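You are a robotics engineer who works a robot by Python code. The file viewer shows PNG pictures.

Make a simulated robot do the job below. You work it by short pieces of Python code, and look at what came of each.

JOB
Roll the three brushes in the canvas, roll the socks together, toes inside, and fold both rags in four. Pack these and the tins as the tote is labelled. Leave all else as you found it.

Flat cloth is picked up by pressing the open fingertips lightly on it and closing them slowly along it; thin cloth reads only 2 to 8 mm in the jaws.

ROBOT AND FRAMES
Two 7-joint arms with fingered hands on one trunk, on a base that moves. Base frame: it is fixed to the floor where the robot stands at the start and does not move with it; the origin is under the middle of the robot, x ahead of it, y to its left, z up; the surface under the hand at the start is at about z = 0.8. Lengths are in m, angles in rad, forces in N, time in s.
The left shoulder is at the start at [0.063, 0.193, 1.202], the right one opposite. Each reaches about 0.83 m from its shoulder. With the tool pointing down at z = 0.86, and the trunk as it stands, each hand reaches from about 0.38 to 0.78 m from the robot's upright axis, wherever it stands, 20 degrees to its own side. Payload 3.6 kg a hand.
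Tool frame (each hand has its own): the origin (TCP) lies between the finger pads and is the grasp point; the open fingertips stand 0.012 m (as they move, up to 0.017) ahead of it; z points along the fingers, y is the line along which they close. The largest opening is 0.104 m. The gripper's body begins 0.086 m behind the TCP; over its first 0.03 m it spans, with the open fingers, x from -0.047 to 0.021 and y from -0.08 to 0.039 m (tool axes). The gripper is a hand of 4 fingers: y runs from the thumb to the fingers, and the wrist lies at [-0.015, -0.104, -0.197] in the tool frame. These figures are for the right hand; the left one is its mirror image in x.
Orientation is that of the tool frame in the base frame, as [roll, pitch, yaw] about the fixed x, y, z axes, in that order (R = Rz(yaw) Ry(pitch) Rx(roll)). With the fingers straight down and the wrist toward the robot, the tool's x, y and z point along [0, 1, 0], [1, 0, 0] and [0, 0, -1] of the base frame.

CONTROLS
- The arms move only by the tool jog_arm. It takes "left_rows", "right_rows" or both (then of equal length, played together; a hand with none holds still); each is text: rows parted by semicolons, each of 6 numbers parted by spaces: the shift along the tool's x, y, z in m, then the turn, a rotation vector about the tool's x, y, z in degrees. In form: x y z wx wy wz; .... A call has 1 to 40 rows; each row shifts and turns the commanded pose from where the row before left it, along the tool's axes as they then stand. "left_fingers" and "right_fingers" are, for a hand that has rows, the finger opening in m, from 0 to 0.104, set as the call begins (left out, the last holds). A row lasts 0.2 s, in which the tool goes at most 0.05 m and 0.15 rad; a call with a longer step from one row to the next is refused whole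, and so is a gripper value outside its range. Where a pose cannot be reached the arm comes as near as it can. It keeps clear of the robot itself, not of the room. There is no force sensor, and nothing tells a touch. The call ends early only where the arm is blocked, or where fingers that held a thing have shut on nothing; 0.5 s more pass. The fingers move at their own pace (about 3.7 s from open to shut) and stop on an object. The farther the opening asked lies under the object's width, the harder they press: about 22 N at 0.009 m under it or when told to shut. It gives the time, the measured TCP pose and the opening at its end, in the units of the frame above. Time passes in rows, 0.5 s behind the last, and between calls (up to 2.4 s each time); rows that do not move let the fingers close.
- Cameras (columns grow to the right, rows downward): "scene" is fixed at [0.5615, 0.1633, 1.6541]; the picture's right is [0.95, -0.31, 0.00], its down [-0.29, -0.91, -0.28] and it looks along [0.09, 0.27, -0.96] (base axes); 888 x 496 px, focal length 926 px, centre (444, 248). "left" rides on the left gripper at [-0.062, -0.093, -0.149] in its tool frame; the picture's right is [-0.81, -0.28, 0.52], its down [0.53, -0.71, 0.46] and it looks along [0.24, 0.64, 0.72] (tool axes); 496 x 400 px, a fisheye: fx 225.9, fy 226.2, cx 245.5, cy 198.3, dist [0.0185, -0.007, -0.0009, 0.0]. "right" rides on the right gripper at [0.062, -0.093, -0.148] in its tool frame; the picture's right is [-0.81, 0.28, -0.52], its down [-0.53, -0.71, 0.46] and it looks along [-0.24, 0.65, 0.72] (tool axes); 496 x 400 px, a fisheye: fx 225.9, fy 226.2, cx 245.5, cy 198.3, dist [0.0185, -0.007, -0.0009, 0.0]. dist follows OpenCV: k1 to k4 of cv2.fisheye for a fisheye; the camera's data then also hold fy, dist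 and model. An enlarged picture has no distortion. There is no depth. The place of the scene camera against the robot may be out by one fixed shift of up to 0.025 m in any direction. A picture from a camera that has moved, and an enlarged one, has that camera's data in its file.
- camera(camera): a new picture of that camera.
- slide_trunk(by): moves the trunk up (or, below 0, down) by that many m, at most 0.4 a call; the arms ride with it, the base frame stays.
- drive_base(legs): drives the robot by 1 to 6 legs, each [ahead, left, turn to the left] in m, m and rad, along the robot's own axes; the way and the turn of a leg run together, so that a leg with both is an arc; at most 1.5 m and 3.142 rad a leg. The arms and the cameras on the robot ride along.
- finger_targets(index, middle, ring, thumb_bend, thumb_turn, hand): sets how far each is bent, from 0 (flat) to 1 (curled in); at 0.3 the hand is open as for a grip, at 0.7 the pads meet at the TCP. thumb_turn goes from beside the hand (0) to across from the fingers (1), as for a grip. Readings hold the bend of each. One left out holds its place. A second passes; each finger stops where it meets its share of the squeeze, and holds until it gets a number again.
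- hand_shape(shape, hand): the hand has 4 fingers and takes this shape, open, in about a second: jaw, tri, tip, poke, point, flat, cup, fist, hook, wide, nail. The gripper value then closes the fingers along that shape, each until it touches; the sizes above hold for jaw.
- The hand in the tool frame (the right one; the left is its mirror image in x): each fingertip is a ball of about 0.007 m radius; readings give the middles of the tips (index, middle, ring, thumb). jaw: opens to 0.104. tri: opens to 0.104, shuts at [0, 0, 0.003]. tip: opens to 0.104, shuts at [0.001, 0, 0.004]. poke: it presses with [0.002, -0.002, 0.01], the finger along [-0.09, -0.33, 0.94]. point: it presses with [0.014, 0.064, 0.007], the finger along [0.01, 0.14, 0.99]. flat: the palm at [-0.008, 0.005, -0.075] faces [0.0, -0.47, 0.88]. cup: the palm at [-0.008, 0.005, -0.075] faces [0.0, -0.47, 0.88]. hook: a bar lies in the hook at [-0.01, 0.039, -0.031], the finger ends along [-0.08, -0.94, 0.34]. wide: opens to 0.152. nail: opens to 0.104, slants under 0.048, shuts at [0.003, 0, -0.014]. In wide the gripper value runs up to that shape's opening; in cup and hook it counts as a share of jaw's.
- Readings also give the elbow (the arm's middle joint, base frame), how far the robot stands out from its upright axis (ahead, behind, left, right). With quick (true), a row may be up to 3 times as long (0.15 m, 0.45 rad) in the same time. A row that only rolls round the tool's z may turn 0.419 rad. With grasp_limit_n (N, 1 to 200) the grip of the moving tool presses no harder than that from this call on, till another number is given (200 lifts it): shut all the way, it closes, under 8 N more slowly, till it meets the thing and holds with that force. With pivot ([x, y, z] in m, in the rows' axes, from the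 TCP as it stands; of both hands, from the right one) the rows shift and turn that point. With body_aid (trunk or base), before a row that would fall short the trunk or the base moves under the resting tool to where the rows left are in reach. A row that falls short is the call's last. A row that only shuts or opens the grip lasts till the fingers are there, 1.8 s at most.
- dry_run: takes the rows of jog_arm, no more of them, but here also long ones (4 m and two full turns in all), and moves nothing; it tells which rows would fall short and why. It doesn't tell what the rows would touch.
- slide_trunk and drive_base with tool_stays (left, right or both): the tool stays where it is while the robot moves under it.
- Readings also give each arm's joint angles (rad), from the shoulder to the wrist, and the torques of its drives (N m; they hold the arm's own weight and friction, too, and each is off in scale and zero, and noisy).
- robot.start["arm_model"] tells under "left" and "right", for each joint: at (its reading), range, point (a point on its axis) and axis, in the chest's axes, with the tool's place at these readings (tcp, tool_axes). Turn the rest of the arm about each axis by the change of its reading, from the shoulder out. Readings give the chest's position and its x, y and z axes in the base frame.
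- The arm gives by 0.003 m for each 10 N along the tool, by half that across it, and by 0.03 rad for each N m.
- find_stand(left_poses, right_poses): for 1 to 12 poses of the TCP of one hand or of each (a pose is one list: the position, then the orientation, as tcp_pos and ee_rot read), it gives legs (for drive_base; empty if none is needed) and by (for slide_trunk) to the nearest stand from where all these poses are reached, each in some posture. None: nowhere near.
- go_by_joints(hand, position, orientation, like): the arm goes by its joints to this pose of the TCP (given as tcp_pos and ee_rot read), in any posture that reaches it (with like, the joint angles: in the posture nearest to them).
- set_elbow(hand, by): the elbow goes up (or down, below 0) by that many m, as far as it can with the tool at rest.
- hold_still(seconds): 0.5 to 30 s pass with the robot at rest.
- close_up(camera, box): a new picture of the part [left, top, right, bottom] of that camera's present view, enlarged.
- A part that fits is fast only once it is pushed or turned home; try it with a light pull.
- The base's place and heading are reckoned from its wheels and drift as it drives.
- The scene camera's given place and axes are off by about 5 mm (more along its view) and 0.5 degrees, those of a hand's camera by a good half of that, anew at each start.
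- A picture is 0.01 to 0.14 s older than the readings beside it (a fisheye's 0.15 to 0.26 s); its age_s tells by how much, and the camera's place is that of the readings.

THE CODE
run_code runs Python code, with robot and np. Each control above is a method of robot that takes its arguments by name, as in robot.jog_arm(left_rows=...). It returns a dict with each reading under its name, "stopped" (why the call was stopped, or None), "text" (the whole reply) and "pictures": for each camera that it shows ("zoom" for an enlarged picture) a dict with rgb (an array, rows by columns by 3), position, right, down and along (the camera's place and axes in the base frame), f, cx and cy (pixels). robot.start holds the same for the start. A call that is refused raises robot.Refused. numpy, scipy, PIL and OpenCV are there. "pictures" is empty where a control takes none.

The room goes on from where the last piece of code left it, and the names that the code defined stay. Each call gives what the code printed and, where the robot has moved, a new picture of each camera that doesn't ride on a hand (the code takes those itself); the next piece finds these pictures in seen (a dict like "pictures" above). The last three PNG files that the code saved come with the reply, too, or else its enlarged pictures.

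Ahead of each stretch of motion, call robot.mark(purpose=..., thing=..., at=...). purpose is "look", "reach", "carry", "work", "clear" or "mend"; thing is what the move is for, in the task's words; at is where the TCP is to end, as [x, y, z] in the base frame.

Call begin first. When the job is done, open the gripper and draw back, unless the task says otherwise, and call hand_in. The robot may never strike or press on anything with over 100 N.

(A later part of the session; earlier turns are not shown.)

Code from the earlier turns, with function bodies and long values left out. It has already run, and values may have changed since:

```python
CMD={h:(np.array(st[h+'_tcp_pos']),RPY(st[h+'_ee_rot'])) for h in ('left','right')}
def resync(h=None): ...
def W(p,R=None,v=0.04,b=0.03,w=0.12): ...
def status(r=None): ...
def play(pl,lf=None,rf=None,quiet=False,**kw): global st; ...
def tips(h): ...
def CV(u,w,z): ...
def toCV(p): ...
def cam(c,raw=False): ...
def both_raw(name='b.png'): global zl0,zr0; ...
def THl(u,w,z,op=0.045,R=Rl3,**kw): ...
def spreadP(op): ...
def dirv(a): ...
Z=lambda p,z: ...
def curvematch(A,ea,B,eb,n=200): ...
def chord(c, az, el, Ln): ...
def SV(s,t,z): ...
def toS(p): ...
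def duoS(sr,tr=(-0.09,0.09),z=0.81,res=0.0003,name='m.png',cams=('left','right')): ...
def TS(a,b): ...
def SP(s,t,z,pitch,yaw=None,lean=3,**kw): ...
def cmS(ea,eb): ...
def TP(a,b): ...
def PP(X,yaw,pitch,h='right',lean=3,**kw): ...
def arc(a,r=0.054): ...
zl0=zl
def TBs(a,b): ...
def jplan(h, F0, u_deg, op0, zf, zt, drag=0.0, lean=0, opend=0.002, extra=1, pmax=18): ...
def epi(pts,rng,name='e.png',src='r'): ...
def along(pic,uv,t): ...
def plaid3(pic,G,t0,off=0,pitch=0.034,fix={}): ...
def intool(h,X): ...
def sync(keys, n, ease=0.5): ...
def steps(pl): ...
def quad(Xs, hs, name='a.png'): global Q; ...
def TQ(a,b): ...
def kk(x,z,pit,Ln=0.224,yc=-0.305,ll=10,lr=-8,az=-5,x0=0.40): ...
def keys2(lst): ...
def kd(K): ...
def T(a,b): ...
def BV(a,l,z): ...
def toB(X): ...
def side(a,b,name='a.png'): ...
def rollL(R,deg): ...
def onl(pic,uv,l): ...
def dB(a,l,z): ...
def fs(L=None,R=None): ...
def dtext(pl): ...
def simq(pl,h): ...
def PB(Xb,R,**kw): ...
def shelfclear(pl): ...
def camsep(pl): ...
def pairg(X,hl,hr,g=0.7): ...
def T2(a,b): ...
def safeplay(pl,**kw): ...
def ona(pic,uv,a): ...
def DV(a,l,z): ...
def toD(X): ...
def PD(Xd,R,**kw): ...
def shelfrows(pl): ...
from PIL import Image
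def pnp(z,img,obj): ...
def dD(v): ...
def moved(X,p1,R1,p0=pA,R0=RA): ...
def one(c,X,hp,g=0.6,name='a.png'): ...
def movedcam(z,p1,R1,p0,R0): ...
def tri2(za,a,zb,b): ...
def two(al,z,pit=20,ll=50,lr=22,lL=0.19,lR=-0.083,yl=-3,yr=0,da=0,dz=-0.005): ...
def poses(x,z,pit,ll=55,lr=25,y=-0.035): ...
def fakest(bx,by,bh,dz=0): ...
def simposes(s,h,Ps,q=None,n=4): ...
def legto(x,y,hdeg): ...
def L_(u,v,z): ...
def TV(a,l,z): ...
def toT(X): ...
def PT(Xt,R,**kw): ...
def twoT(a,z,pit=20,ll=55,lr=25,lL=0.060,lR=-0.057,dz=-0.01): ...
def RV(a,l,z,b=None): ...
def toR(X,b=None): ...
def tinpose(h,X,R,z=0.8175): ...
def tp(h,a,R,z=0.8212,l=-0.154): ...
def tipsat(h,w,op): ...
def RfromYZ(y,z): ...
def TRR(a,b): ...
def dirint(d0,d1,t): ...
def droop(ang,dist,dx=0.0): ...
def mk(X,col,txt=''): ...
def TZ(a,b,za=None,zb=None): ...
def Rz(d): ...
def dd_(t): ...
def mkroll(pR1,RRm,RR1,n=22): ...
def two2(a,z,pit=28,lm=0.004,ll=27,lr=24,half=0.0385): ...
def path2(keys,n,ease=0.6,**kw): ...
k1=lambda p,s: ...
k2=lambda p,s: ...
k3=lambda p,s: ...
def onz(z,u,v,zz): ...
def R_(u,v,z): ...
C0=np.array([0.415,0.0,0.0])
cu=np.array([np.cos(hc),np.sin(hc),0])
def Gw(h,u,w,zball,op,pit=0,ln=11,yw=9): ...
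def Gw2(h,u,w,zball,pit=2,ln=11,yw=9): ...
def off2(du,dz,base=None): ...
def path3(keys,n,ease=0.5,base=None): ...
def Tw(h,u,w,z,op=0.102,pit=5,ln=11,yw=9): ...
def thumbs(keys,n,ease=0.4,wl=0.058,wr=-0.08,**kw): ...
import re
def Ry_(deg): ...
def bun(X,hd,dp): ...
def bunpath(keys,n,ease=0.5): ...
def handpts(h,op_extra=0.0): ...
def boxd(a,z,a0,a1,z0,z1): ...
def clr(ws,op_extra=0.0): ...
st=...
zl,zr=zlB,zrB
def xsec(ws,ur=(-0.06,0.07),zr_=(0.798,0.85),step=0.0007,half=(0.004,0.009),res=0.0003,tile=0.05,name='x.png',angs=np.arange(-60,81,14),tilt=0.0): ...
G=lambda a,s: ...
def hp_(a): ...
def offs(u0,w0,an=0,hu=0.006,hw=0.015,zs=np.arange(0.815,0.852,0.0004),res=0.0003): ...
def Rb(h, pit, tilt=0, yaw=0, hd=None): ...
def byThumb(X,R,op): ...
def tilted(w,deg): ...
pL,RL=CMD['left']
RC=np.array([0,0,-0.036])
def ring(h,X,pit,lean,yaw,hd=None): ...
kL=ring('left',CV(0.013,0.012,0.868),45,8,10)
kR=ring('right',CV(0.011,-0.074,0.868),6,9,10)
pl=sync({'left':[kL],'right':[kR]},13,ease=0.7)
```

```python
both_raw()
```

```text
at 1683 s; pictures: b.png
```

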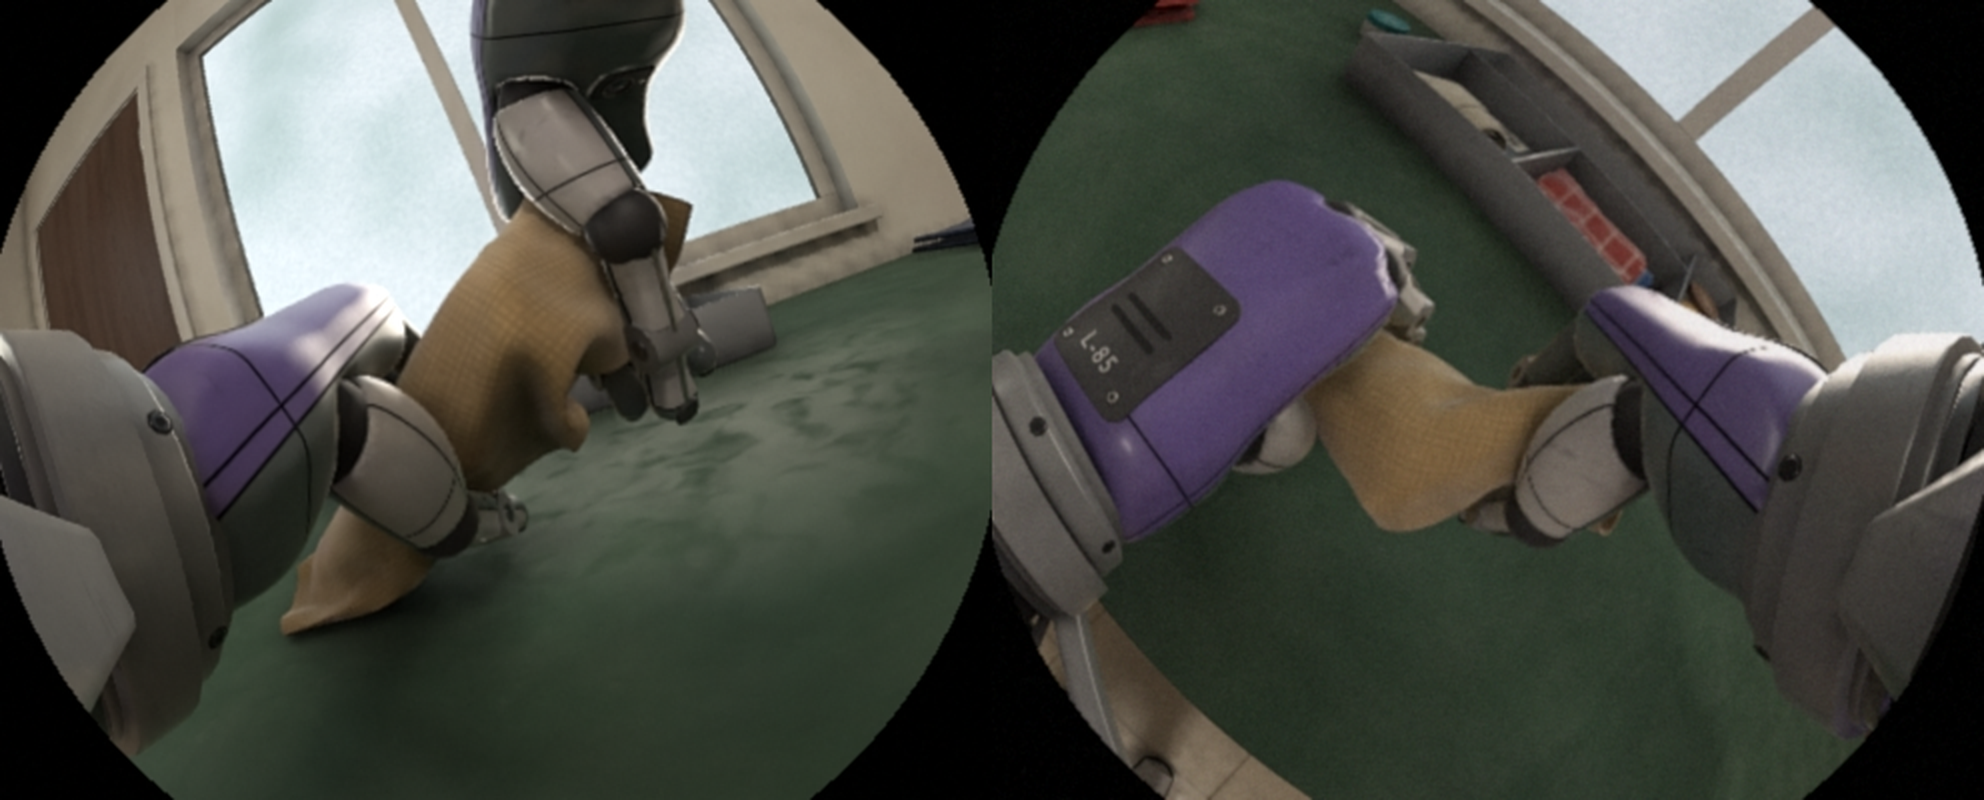

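```python
def go2(keys,n,ease=0.7,**kw):
    pl=sync(keys,n,ease); t=dtext(pl)
    if t!=['every row is in reach']: print('NOT PLAYED',t); return False
    for attempt in range(4):
        op0={h:st[h+'_opening'] for h in pl}
        try:
            play(pl,quiet=True,**kw); status(); return True
        except RuntimeError:
            m=re.search(r'row (\d+)',st['stopped'])
            if 'left the tool' not in st['stopped'] or not m: return False
            if not kw.get('lf') and not kw.get('rf') and max(abs(st[h+'_opening']-op0[h]) for h in pl)>0.006: return False
            k=int(m.group(1))-1; pl={h:pl[h][max(k-1,0):] for h in pl}; kw={}
    return False
if go2({'left':[kL],'right':[kR]},10,ease=0.5):
    both_raw()
    pairg(CV(0.01,-0.03,0.86),160,140,0.6)
```

```text
left: p=[0.4522 0.0049 0.843 ] err=[-0.2 -0.4 -0.4]mm 0.1deg open=0.009 q=[ 0.7   0.36 -0.76  2.04 -0.66 -0.78  1.12]
right: p=[ 0.4342 -0.0673  0.8328] err=[ 0.1 -0.4  0.1]mm 0.1deg open=0.0084 q=[ 1.2   0.66 -0.91  2.12  0.4  -1.33  1.02]
t 1685.6 stopped None chest [-0.025, -0.0262, 1.1399] base [-0.0833, -0.0304, 0.05]
right pic starts at col 992 (992, 992, 3) (992, 992, 3)
at 1688 s; pictures: scene, b.png, a.png
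```

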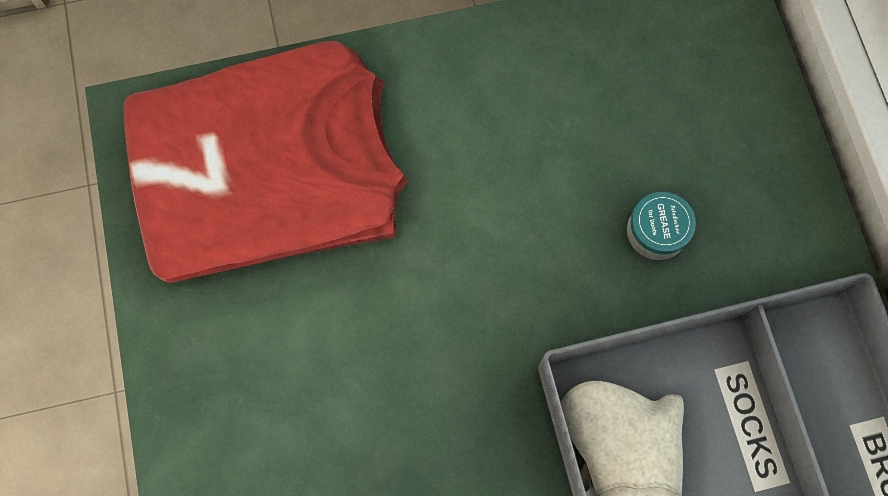

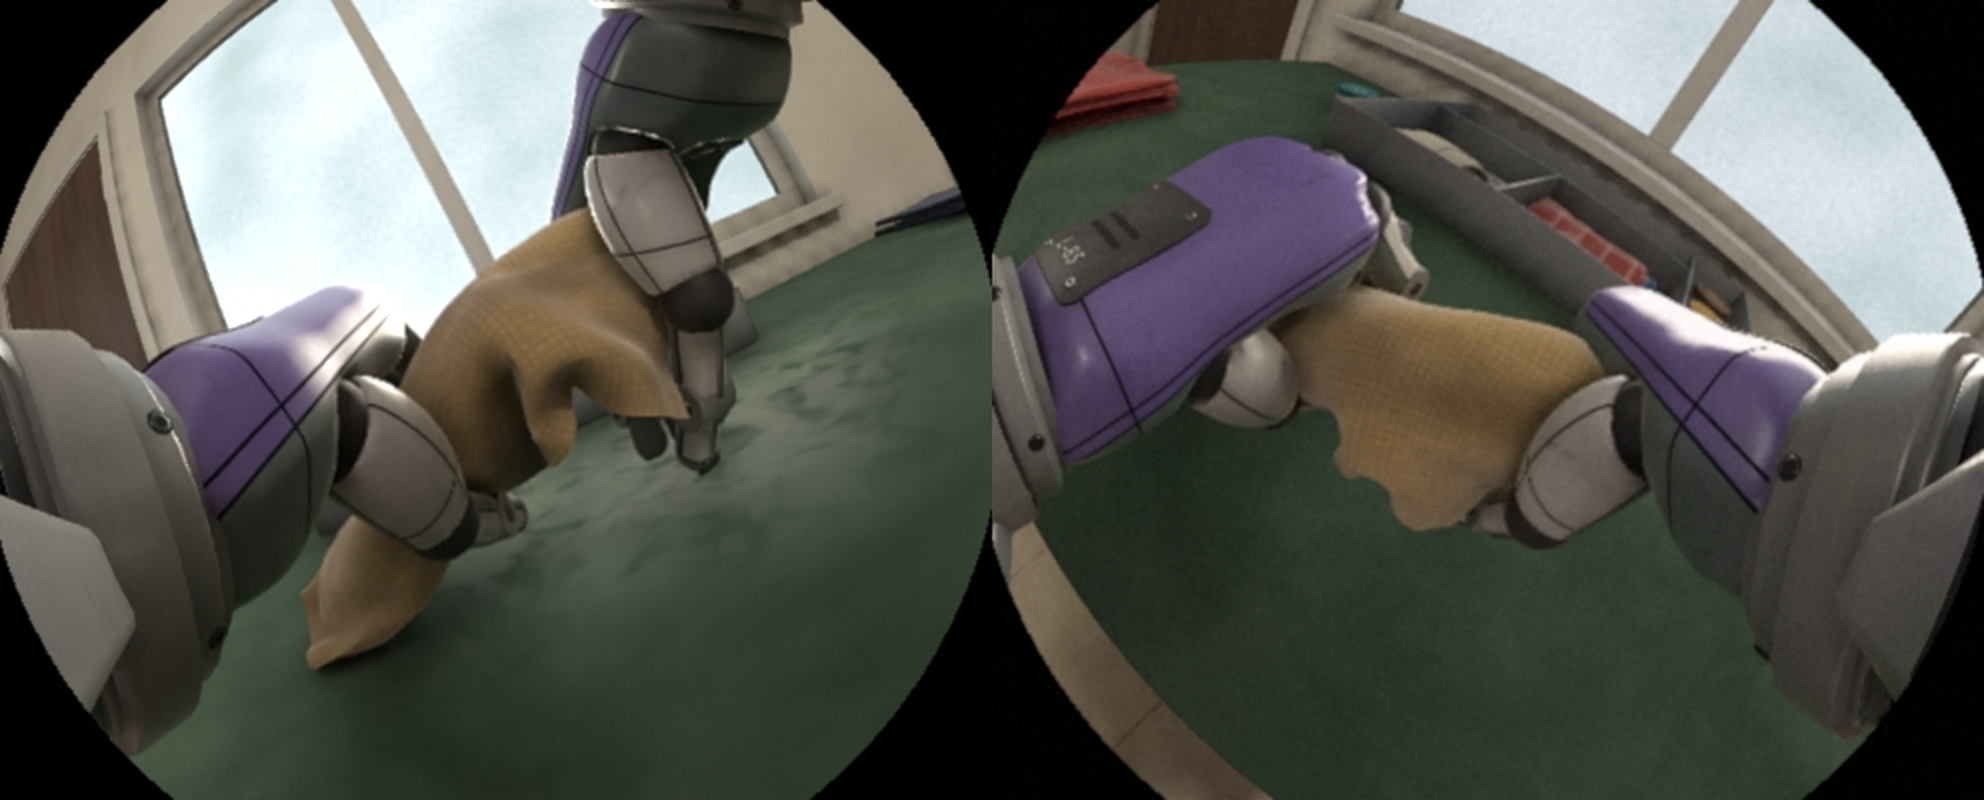

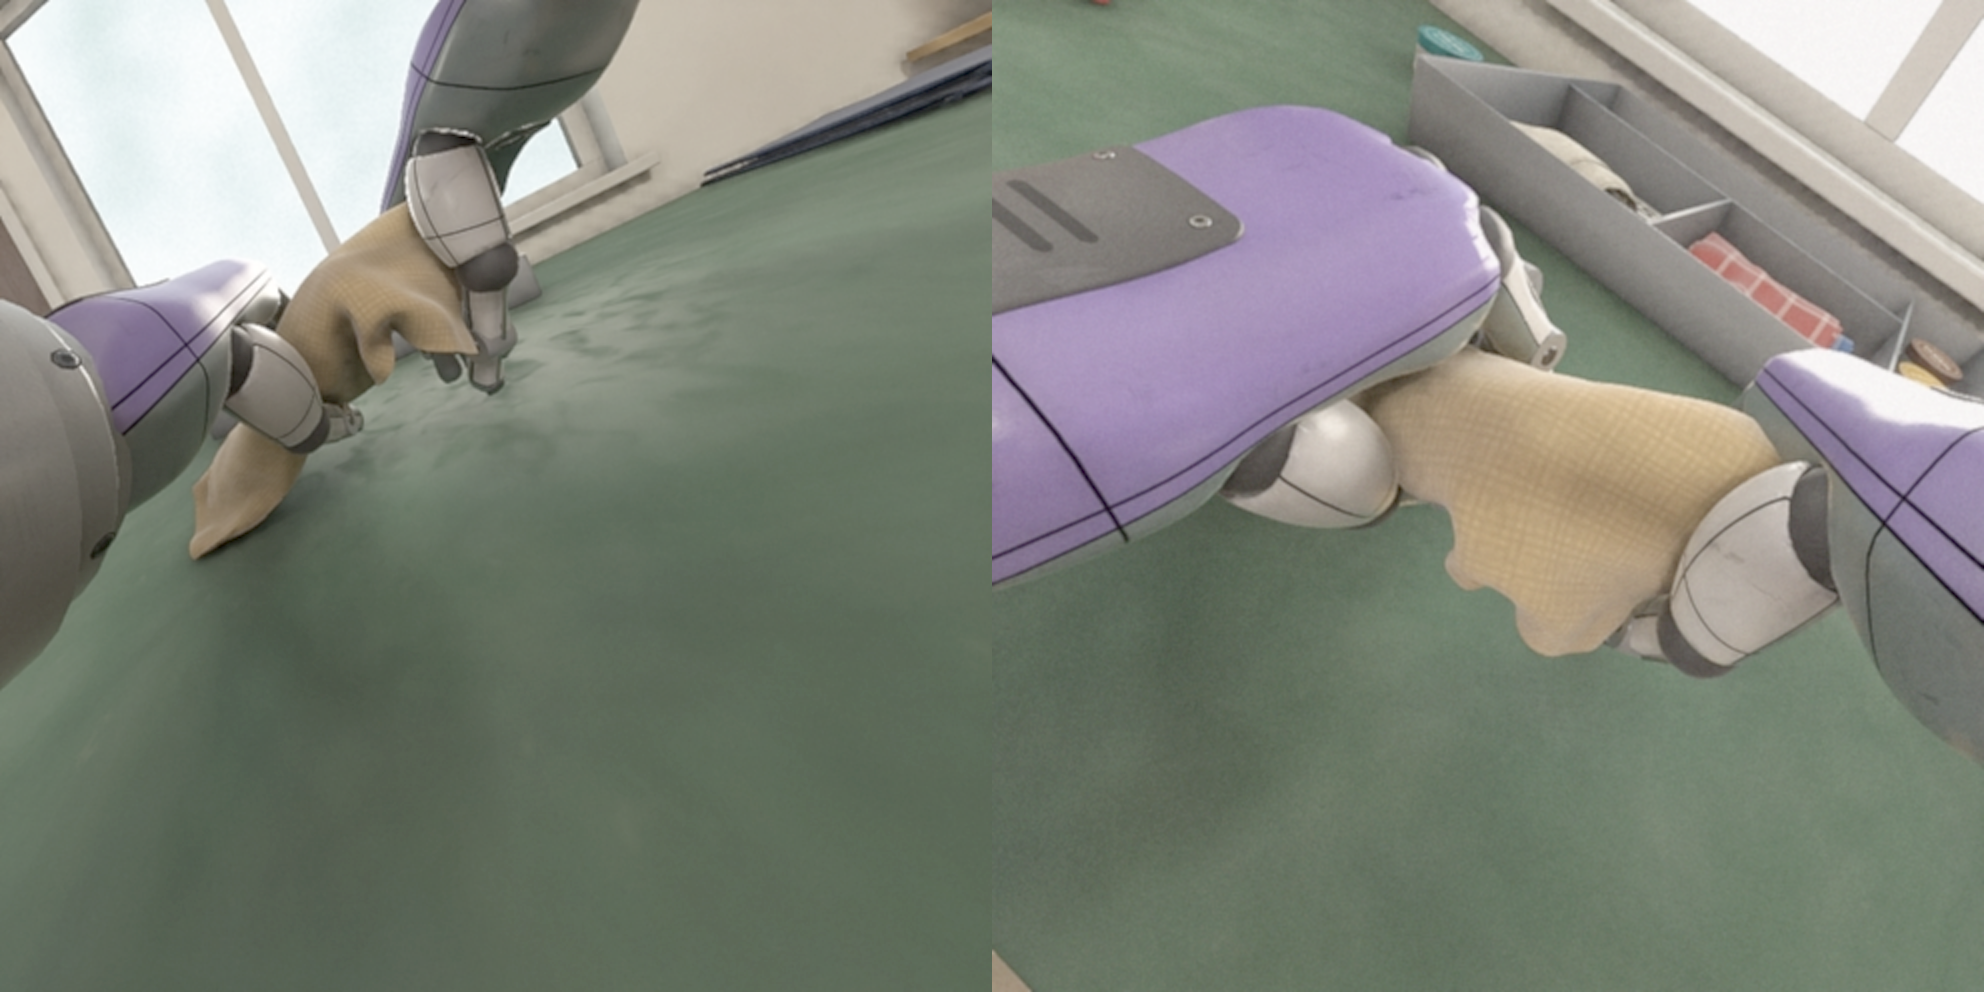

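```python
def onu(pic,x,y,u0):
    P1=onz(pic,x,y,0.5); o_=np.array(pic['position']); d=P1-o_; d=d/np.linalg.norm(d)
    if d@np.array(pic['along'])<0: d=-d
    t=(u0-(o_-C0)@cu)/(d@cu); return toCV(o_+t*d)
for nm,pts in (('top',[(303,595),(322,560),(355,518),(405,372),(430,322),(490,268),(540,232),(585,208)]),('bottom',[(318,668),(380,645),(425,605),(445,565),(485,490),(550,462),(575,390),(610,412),(685,417)])):
    print(nm,[onu(zl0,x/2,y/2,0.01)[1:].round(3).tolist() for x,y in pts])
print('left corner on table',toCV(onz(zl0,318/2,668/2,0.803)))
for h in ('left','right'): print([toCV(t).round(4).tolist() for t in tips(h)], st[h+'_bend'])
```

```text
top [[0.089, 0.839], [0.072, 0.849], [0.051, 0.859], [0.01, 0.897], [-0.006, 0.909], [-0.032, 0.917], [-0.053, 0.921], [-0.072, 0.922]]
bottom [[0.104, 0.805], [0.071, 0.807], [0.044, 0.817], [0.029, 0.829], [0.003, 0.849], [-0.021, 0.848], [-0.04, 0.866], [-0.048, 0.854], [-0.073, 0.839]]
left corner on table [0.01455984 0.10779366 0.803     ]
[[0.0443, -0.0052, 0.8466], [0.0482, 0.0116, 0.8453], [0.049, 0.0288, 0.8434], [0.0285, 0.001, 0.8295]] [0.7, 0.69, 0.7, 0.64, 1.0]
[[0.0248, -0.0611, 0.8318], [0.027, -0.0768, 0.8295], [0.0299, -0.0932, 0.8298], [0.0028, -0.0693, 0.8284]] [0.67, 0.67, 0.67, 0.67, 1.0]
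at 1688 s; pictures: none, as the robot has not moved
```

```python
resync()
kL=ring('left',CV(0.013,0.014,0.8525),45,11,18)
print([toCV(t).round(4).tolist() for t in np.array([kL['p']+kL['R']@np.array(t) for t in st['left_fingertips']])])
R2=Rb('right',28,-2,19); kR=byThumb(CV(-0.040,-0.098,0.826),R2,0.098)
R1=Rb('right',14,-7,13); kR1=W(CV(0.014,-0.074,0.842),R1)
print(toCV(kR['p']).round(4),[toCV(t).round(4).tolist() for t in tipsat('right',kR,0.098)])
kL1=ring('left',CV(0.013,0.012,0.865),45,9,12)
pl=sync({'left':[kL1,kL],'right':[kR1,kR]},19,0.5); print(camsep(pl))
robot.mark(purpose='mend',thing='canvas roll with the brushes',at=kR['p'].tolist())
if go2({'left':[kL1,kL],'right':[kR1,kR]},19,0.5,rf=0.104,grasp_limit_n=10):
    both_raw()
    pairg(CV(0.01,-0.03,0.85),150,140,0.6)
```

```text
[[0.0423, -0.0081, 0.8332], [0.0485, 0.0079, 0.8311], [0.0517, 0.0247, 0.8283], [0.0278, -0.0008, 0.8154]]
[ 0.0067 -0.0852  0.8553] [[0.0546, -0.0655, 0.879], [0.0594, -0.0818, 0.8785], [0.0624, -0.0988, 0.8814], [-0.0398, -0.0979, 0.8256]]
0.09467506207543111
left: p=[0.4512 0.003  0.8291] err=[-0.3  0.4  0.1]mm 0.2deg open=0.009 q=[ 0.68  0.44 -0.73  1.99 -0.61 -0.55  1.2 ]
right: p=[ 0.4265 -0.084   0.8546] err=[-0.4  0.6 -0.7]mm 0.4deg open=0.0981 q=[ 1.03  0.83 -0.94  2.29 -0.01 -1.04  1.04]
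t 1691.9 stopped None chest [-0.025, -0.0261, 1.1394] base [-0.0833, -0.0304, 0.05]
right pic starts at col 992 (992, 992, 3) (992, 992, 3)
at 1694 s; pictures: scene, b.png, a.png
```

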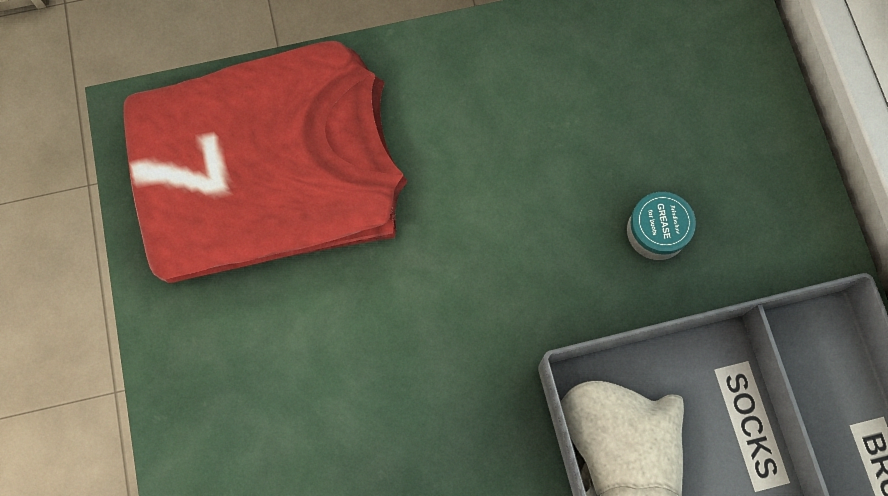

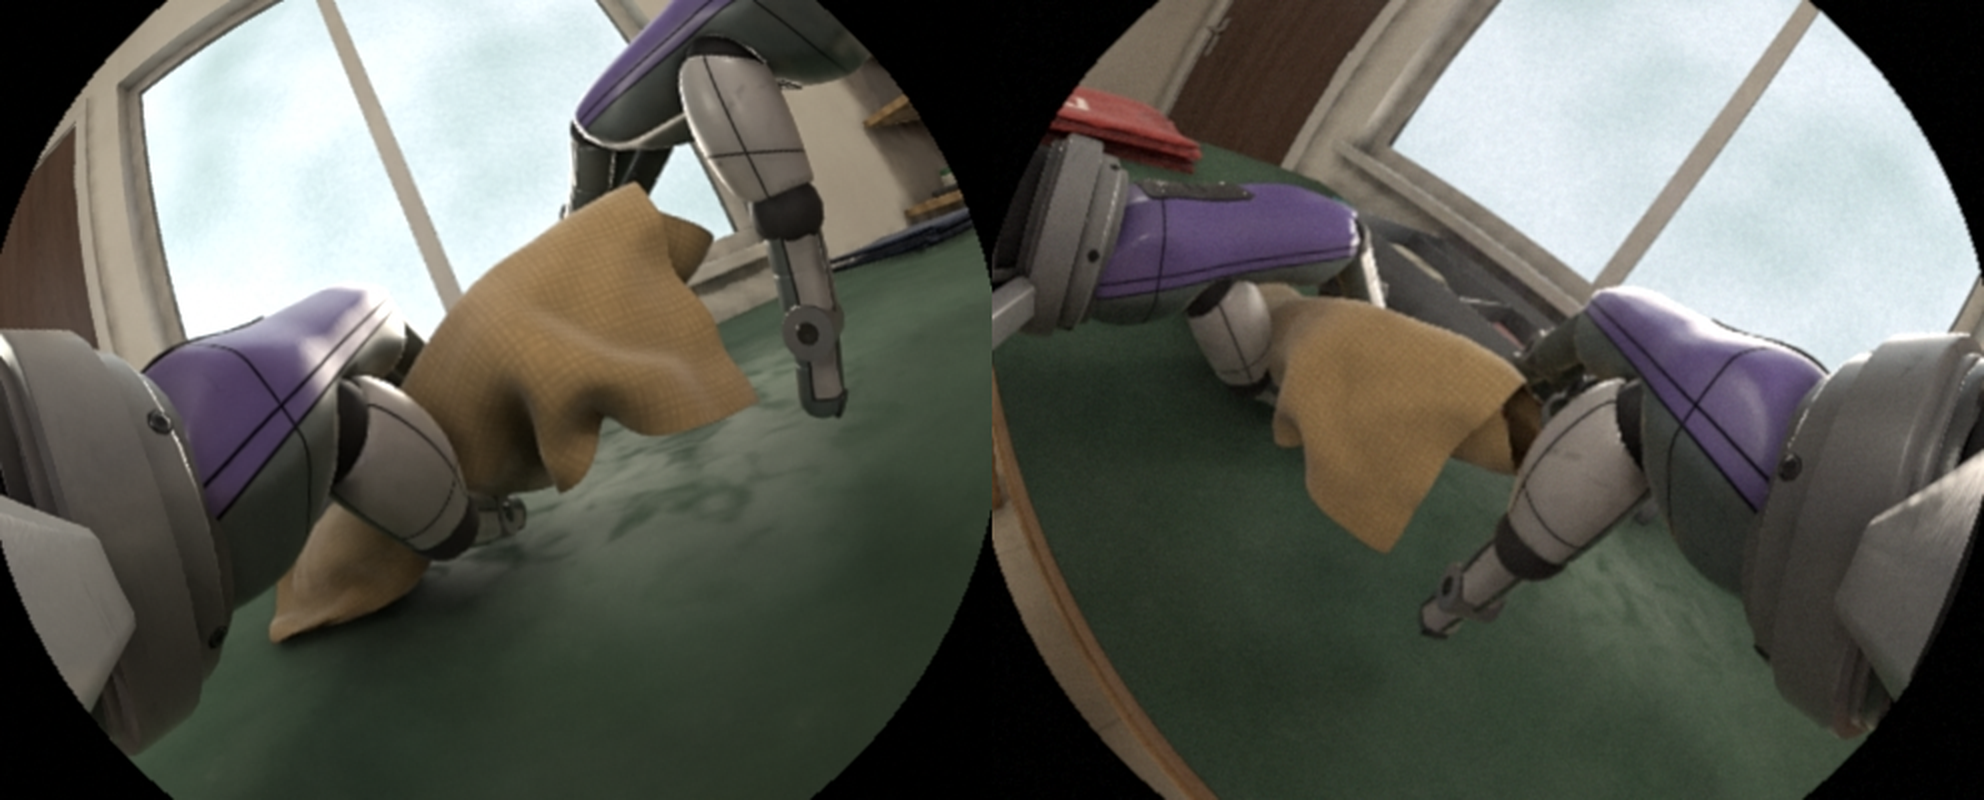

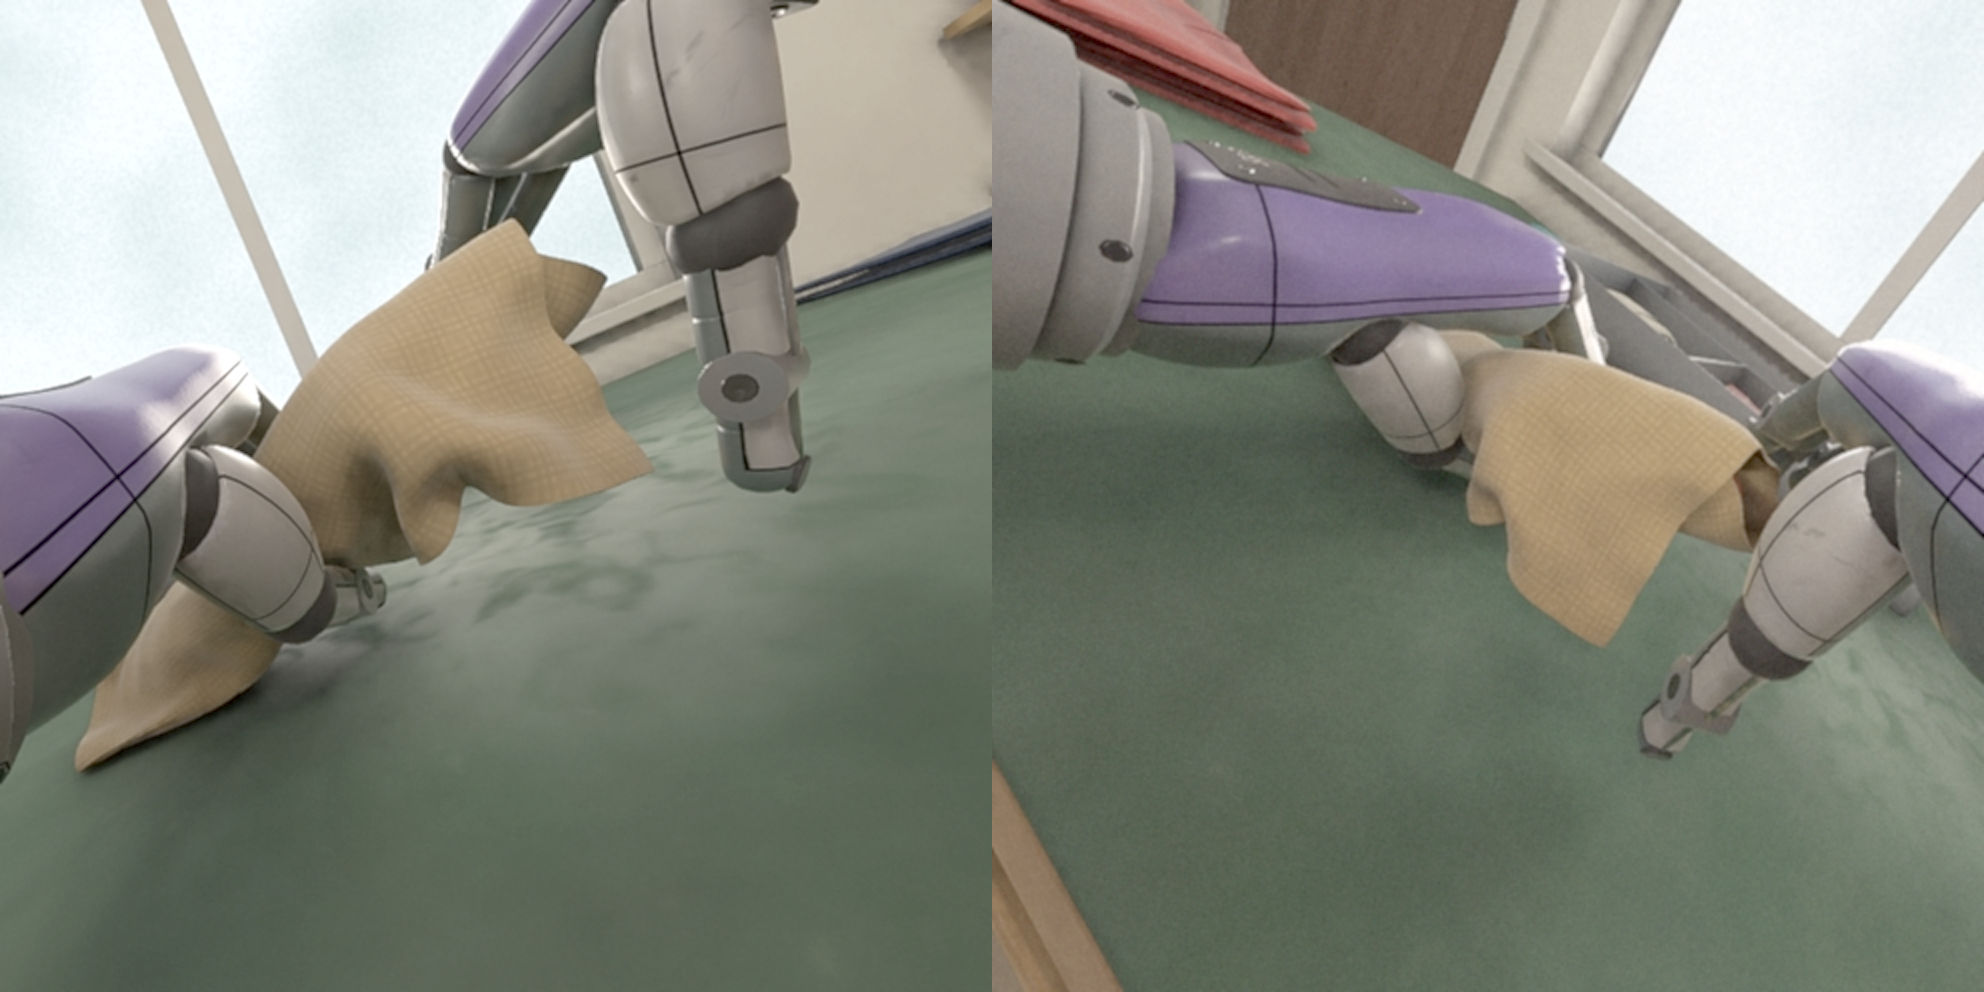

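```python
for nm,a,b in [('corner',(652,470),(1605,645)),('top edge',(515,220),(1760,450)),('nub',(425,562),(1490,522)),('edge bend',(550,325),(1680,525)),('hem',(520,505),(1520,590))]:
    X,e=TBs(a,b); print(nm,toCV(X).round(4),e)
print([onu(zl,x/2*496/496,y/2,0.01)[1:].round(3).tolist() for x,y in [(605,275),(565,335),(85,768),(280,645),(260,445)]], zl['rgb'].shape)
pairg(CV(0.01,-0.085,0.875),70,70,0.55)
```

```text
corner [-0.0427 -0.0711  0.8362] [0.0004 0.0004]
top edge [-0.0275 -0.0722  0.9088] [0.0006 0.0006]
nub [-0.0269 -0.0148  0.8332] [0.001 0.001]
edge bend [-0.0333 -0.067   0.8785] [0.0002 0.0002]
hem [-0.0453 -0.0391  0.8394] [0.0039 0.0039]
[[-0.123, 0.891], [-0.1, 0.876], [0.104, 0.809], [0.035, 0.818], [0.015, 0.881]] (496, 496, 3)
right pic starts at col 992 (992, 992, 3) (992, 992, 3)
at 1696 s; pictures: a.png
```

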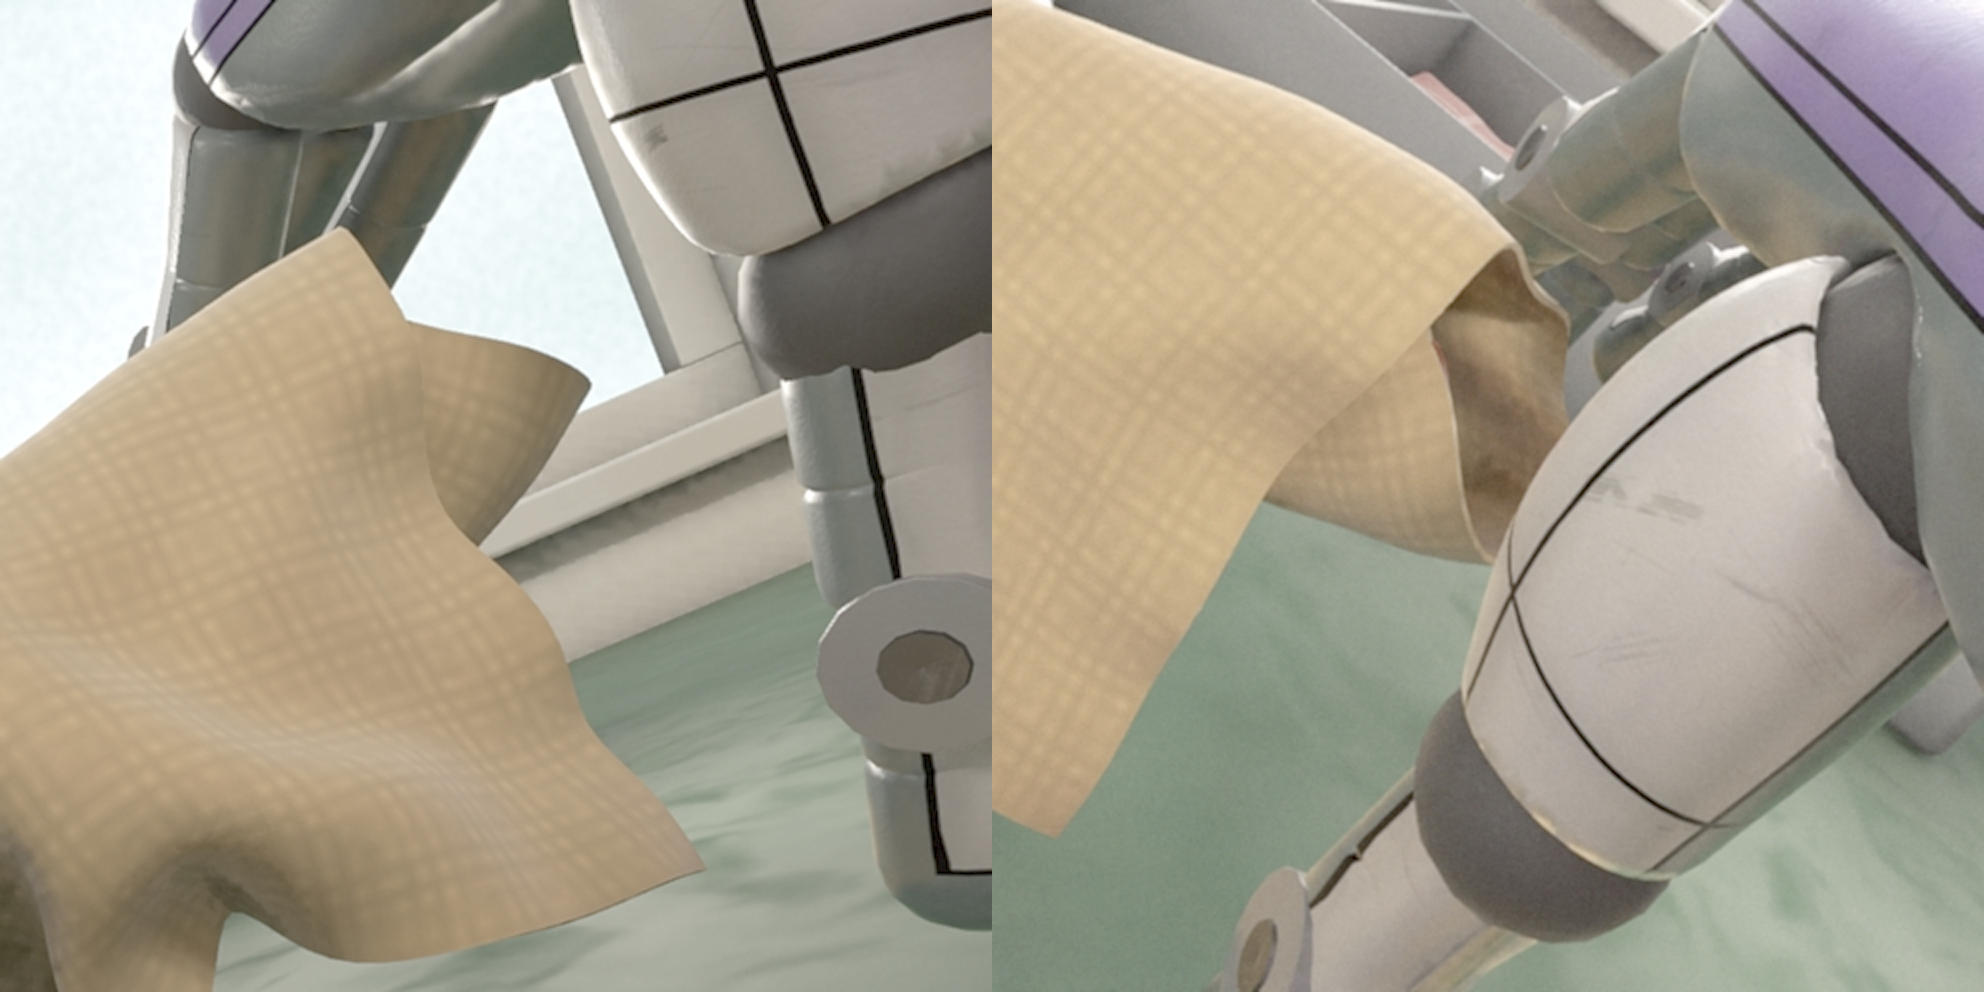

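```python
for nm,a,b in [('inner bottom',(590,383),(1490,562)),('inner mid',(500,340),(1450,420)),('inner top',(410,322),(1432,328)),('top',(343,228),(1508,245)),('corner',(703,870),(1058,835)),('under',(480,545),(1265,500))]:
    X,e=TBs(a,b); print(nm,toCV(X).round(4),e)
for h in ('left','right'): print([toCV(t).round(4).tolist() for t in tips(h)], st[h+'_bend'])
print(toCV(zl['position']),toCV(zr['position']))
z=one('left',CV(0.02,0.06,0.82),60,0.55,'m.png'); print(toCV(onz(z,150,340,0.803)))
```

```text
inner bottom [-0.0316 -0.0881  0.8851] [0.0006 0.0006]
inner mid [-0.0336 -0.0774  0.8935] [0.0022 0.0022]
inner top [-0.0313 -0.0708  0.899 ] [0.0021 0.0021]
top [-0.0284 -0.0708  0.9103] [0.0007 0.0007]
corner [-0.0428 -0.0712  0.8366] [0.0005 0.0005]
under [-0.0329 -0.0679  0.8747] [0.0018 0.0018]
[[0.042, -0.0077, 0.8333], [0.0482, 0.0083, 0.8311], [0.0513, 0.0251, 0.8283], [0.0279, 0.0003, 0.8162]] [0.7, 0.69, 0.7, 0.64, 1.0]
[[0.0546, -0.0647, 0.88], [0.0609, -0.08, 0.879], [0.0658, -0.0973, 0.8816], [-0.0445, -0.0987, 0.8251]] [0.31, 0.3, 0.3, 0.34, 0.97]
[-0.14544705  0.00889422  0.87065324] [-0.16031552 -0.0698135   0.94566917]
[0.02195724 0.10256343 0.803     ]
at 1699 s; pictures: m.png
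```

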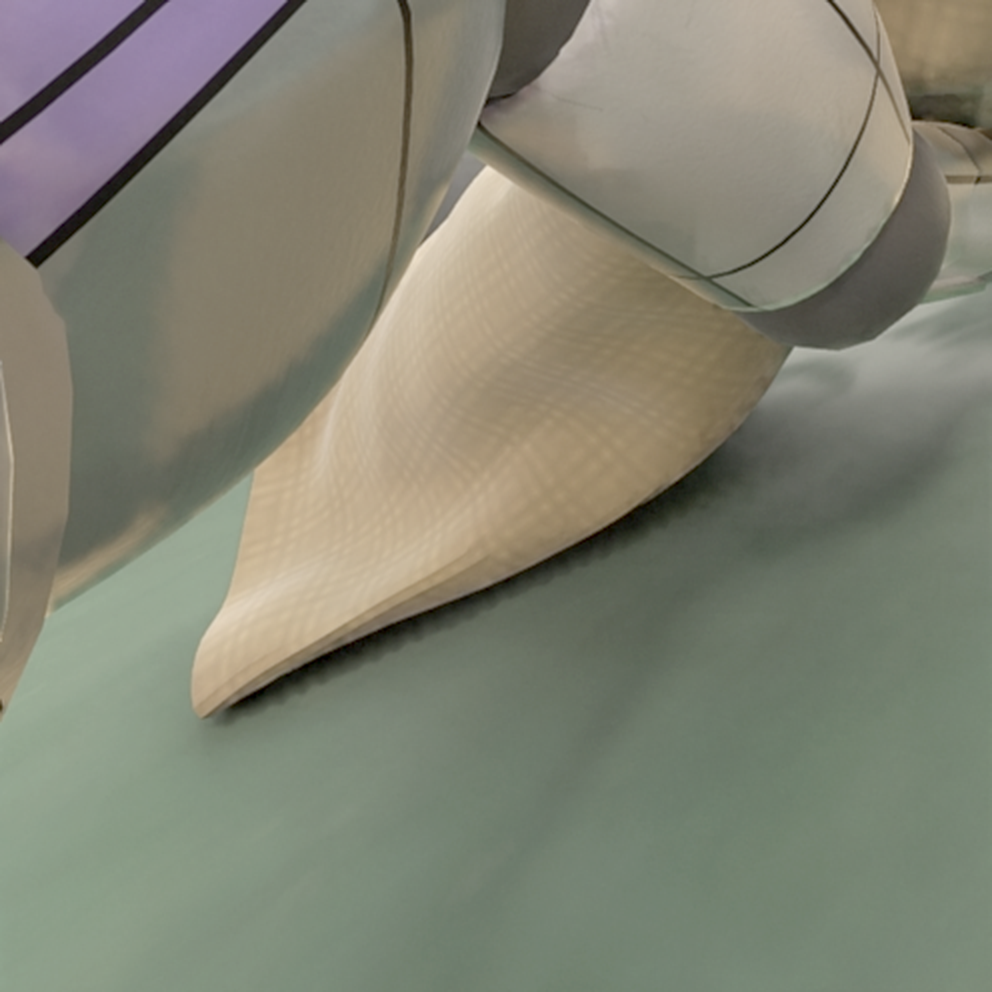

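```python
resync()
RLn=Rb('left',42,6,9)
kL=byThumb(CV(0.040,0.006,0.8125),RLn,0.018)
print(toCV(kL['p']).round(4),toCV(kL['p']+RLn@RC).round(4))
pl=sync({'left':[kL]},11,0.7); print(camsep(pl))
robot.mark(purpose='work',thing='canvas roll with the brushes',at=kL['p'].tolist())
if go2({'left':[kL]},11,0.7,lf=0.018,grasp_limit_n=3):
    for h in ('left','right'): print([toCV(t).round(4).tolist() for t in tips(h)], st[h+'_bend'])
    pairg(CV(0.02,-0.02,0.85),150,140,0.6)
```

```text
[0.0504 0.0052 0.8255] [0.027  0.0128 0.8517]
0.08979742455257951
left: p=[0.4649 0.0077 0.8257] err=[-0.1 -0.6  0.2]mm 0.2deg open=0.0166 q=[ 0.75  0.36 -0.78  1.98 -0.6  -0.81  1.09]
right: p=[ 0.4266 -0.0842  0.8549] err=[ 0.1 -0.2  0.3]mm 0.1deg open=0.0981 q=[ 1.03  0.83 -0.94  2.29 -0.01 -1.04  1.04]
t 1702.1 stopped None chest [-0.0251, -0.0262, 1.1401] base [-0.0833, -0.0304, 0.05]
[[0.0632, -0.0036, 0.8335], [0.0658, 0.0134, 0.8308], [0.0655, 0.0317, 0.8302], [0.0403, 0.0049, 0.8125]] [0.64, 0.65, 0.66, 0.64, 1.0]
[[0.0547, -0.0649, 0.8803], [0.061, -0.0802, 0.8793], [0.0659, -0.0975, 0.8818], [-0.0445, -0.0989, 0.8254]] [0.31, 0.3, 0.3, 0.34, 0.97]
right pic starts at col 992 (992, 992, 3) (992, 992, 3)
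at 1703 s; pictures: scene, a.png
```

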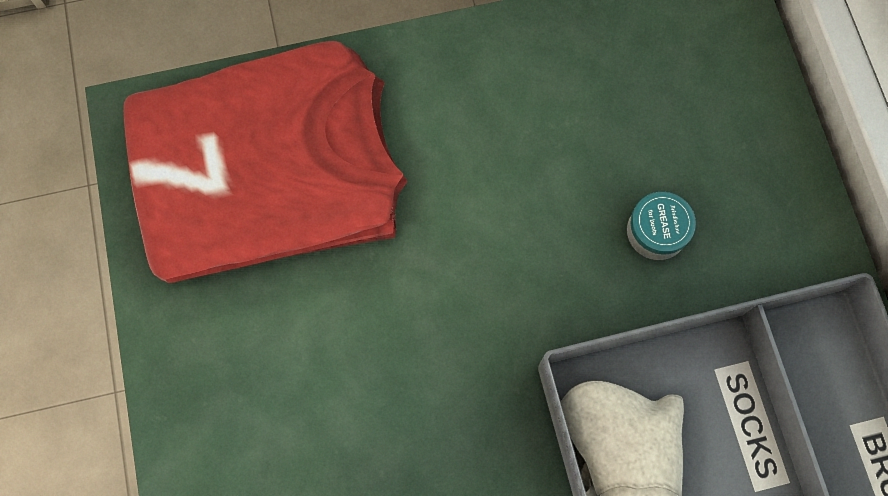

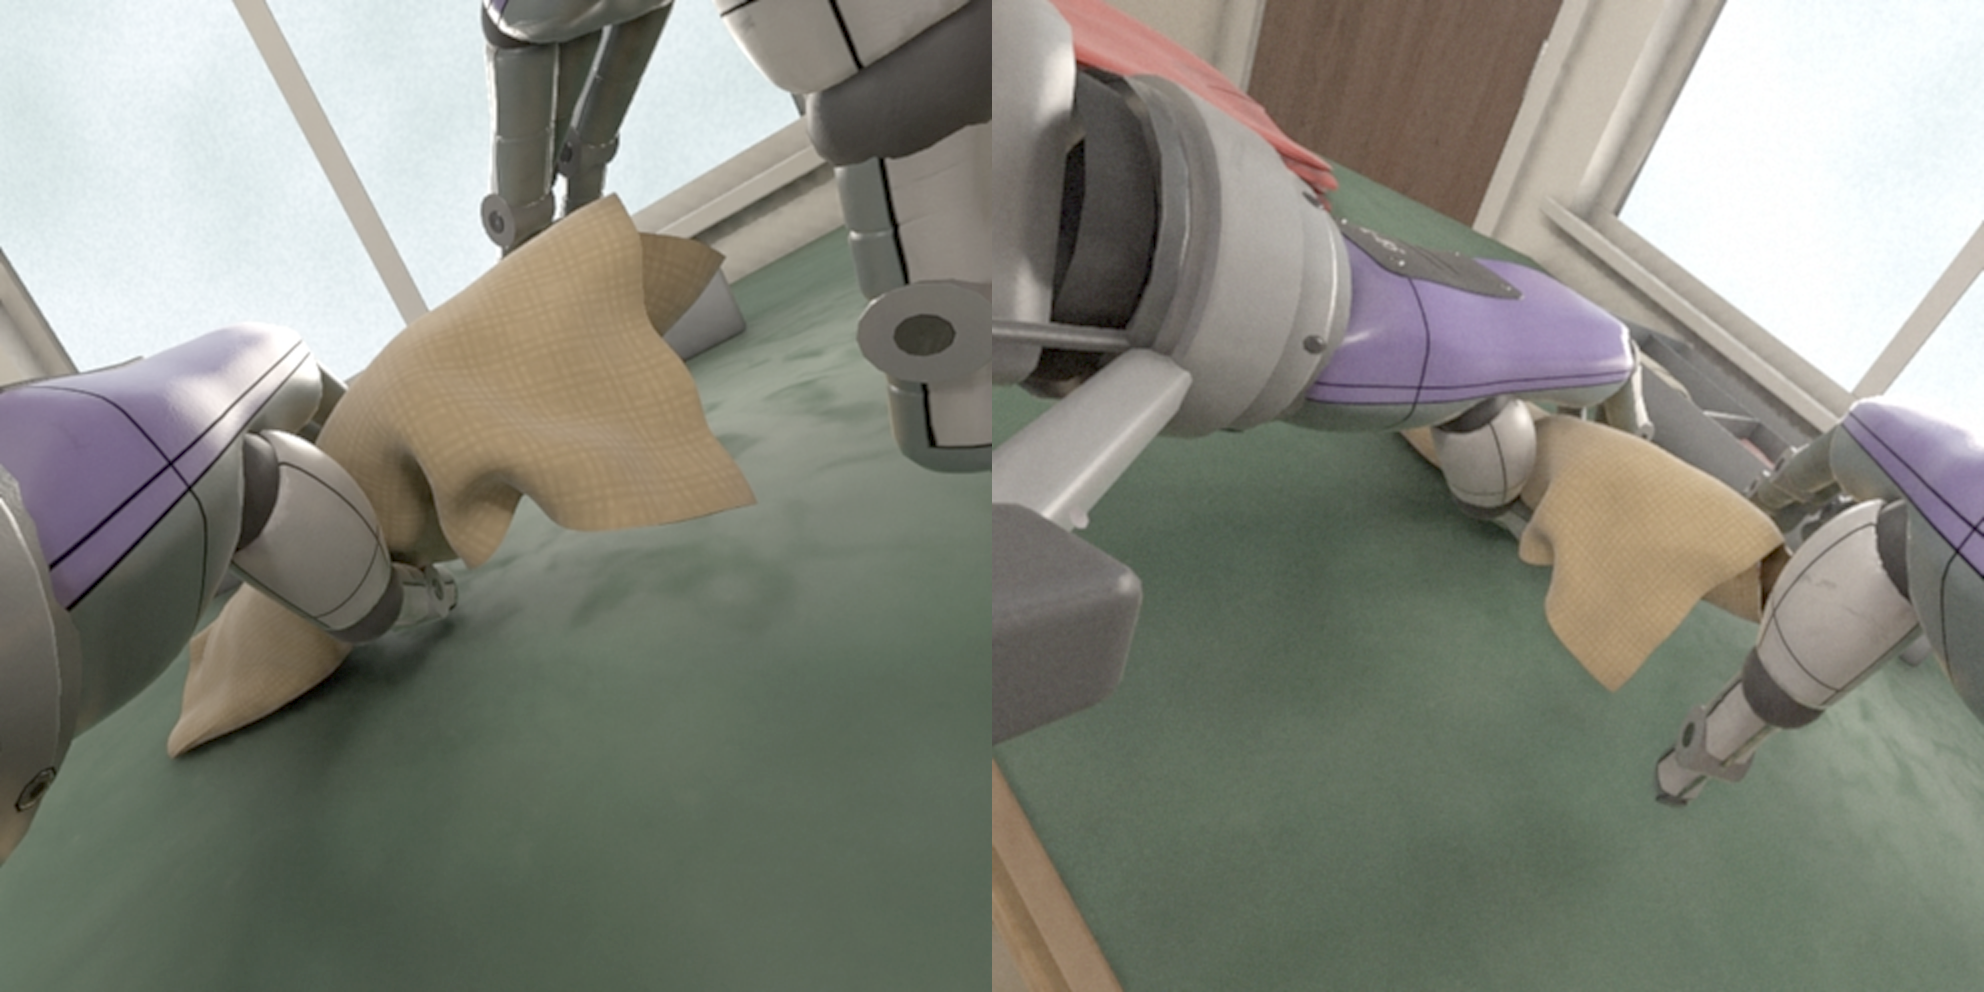

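```python
for nm,a,b in [('inner bottom',(724,258),(1760,622)),('top',(613,195),(1783,545)),('corner',(755,503),(1615,690)),('nub',(478,567),(1533,563)),('edge bend',(655,330),(1700,595))]:
    X,e=TBs(a,b); print(nm,toCV(X).round(4),e)
print('left corner',toCV(L_(172,756,0.803)), 'far', onu(zl,195/2,635/2,0.075))
for uu in (0.0,0.02): print([onu(zl,x/2,y/2,uu)[1:].round(3).tolist() for x,y in [(315,440),(380,355),(500,258),(455,560),(660,335)]])
```

```text
inner bottom [-0.0161 -0.0934  0.8708] [0.0007 0.0007]
top [-0.0071 -0.0832  0.8947] [0.0003 0.0003]
corner [-0.0319 -0.0691  0.8259] [0.0005 0.0005]
nub [-0.0126 -0.015   0.8322] [0.0014 0.0014]
edge bend [-0.0167 -0.0727  0.8647] [0.0014 0.0014]
left corner [0.04171447 0.12017755 0.803     ] far [0.075      0.10934191 0.83107646]
[[0.007, 0.879], [-0.018, 0.889], [-0.055, 0.896], [-0.009, 0.833], [-0.083, 0.86]]
[[0.012, 0.879], [-0.017, 0.891], [-0.061, 0.899], [-0.007, 0.826], [-0.093, 0.857]]
at 1703 s; pictures: none, as the robot has not moved
```

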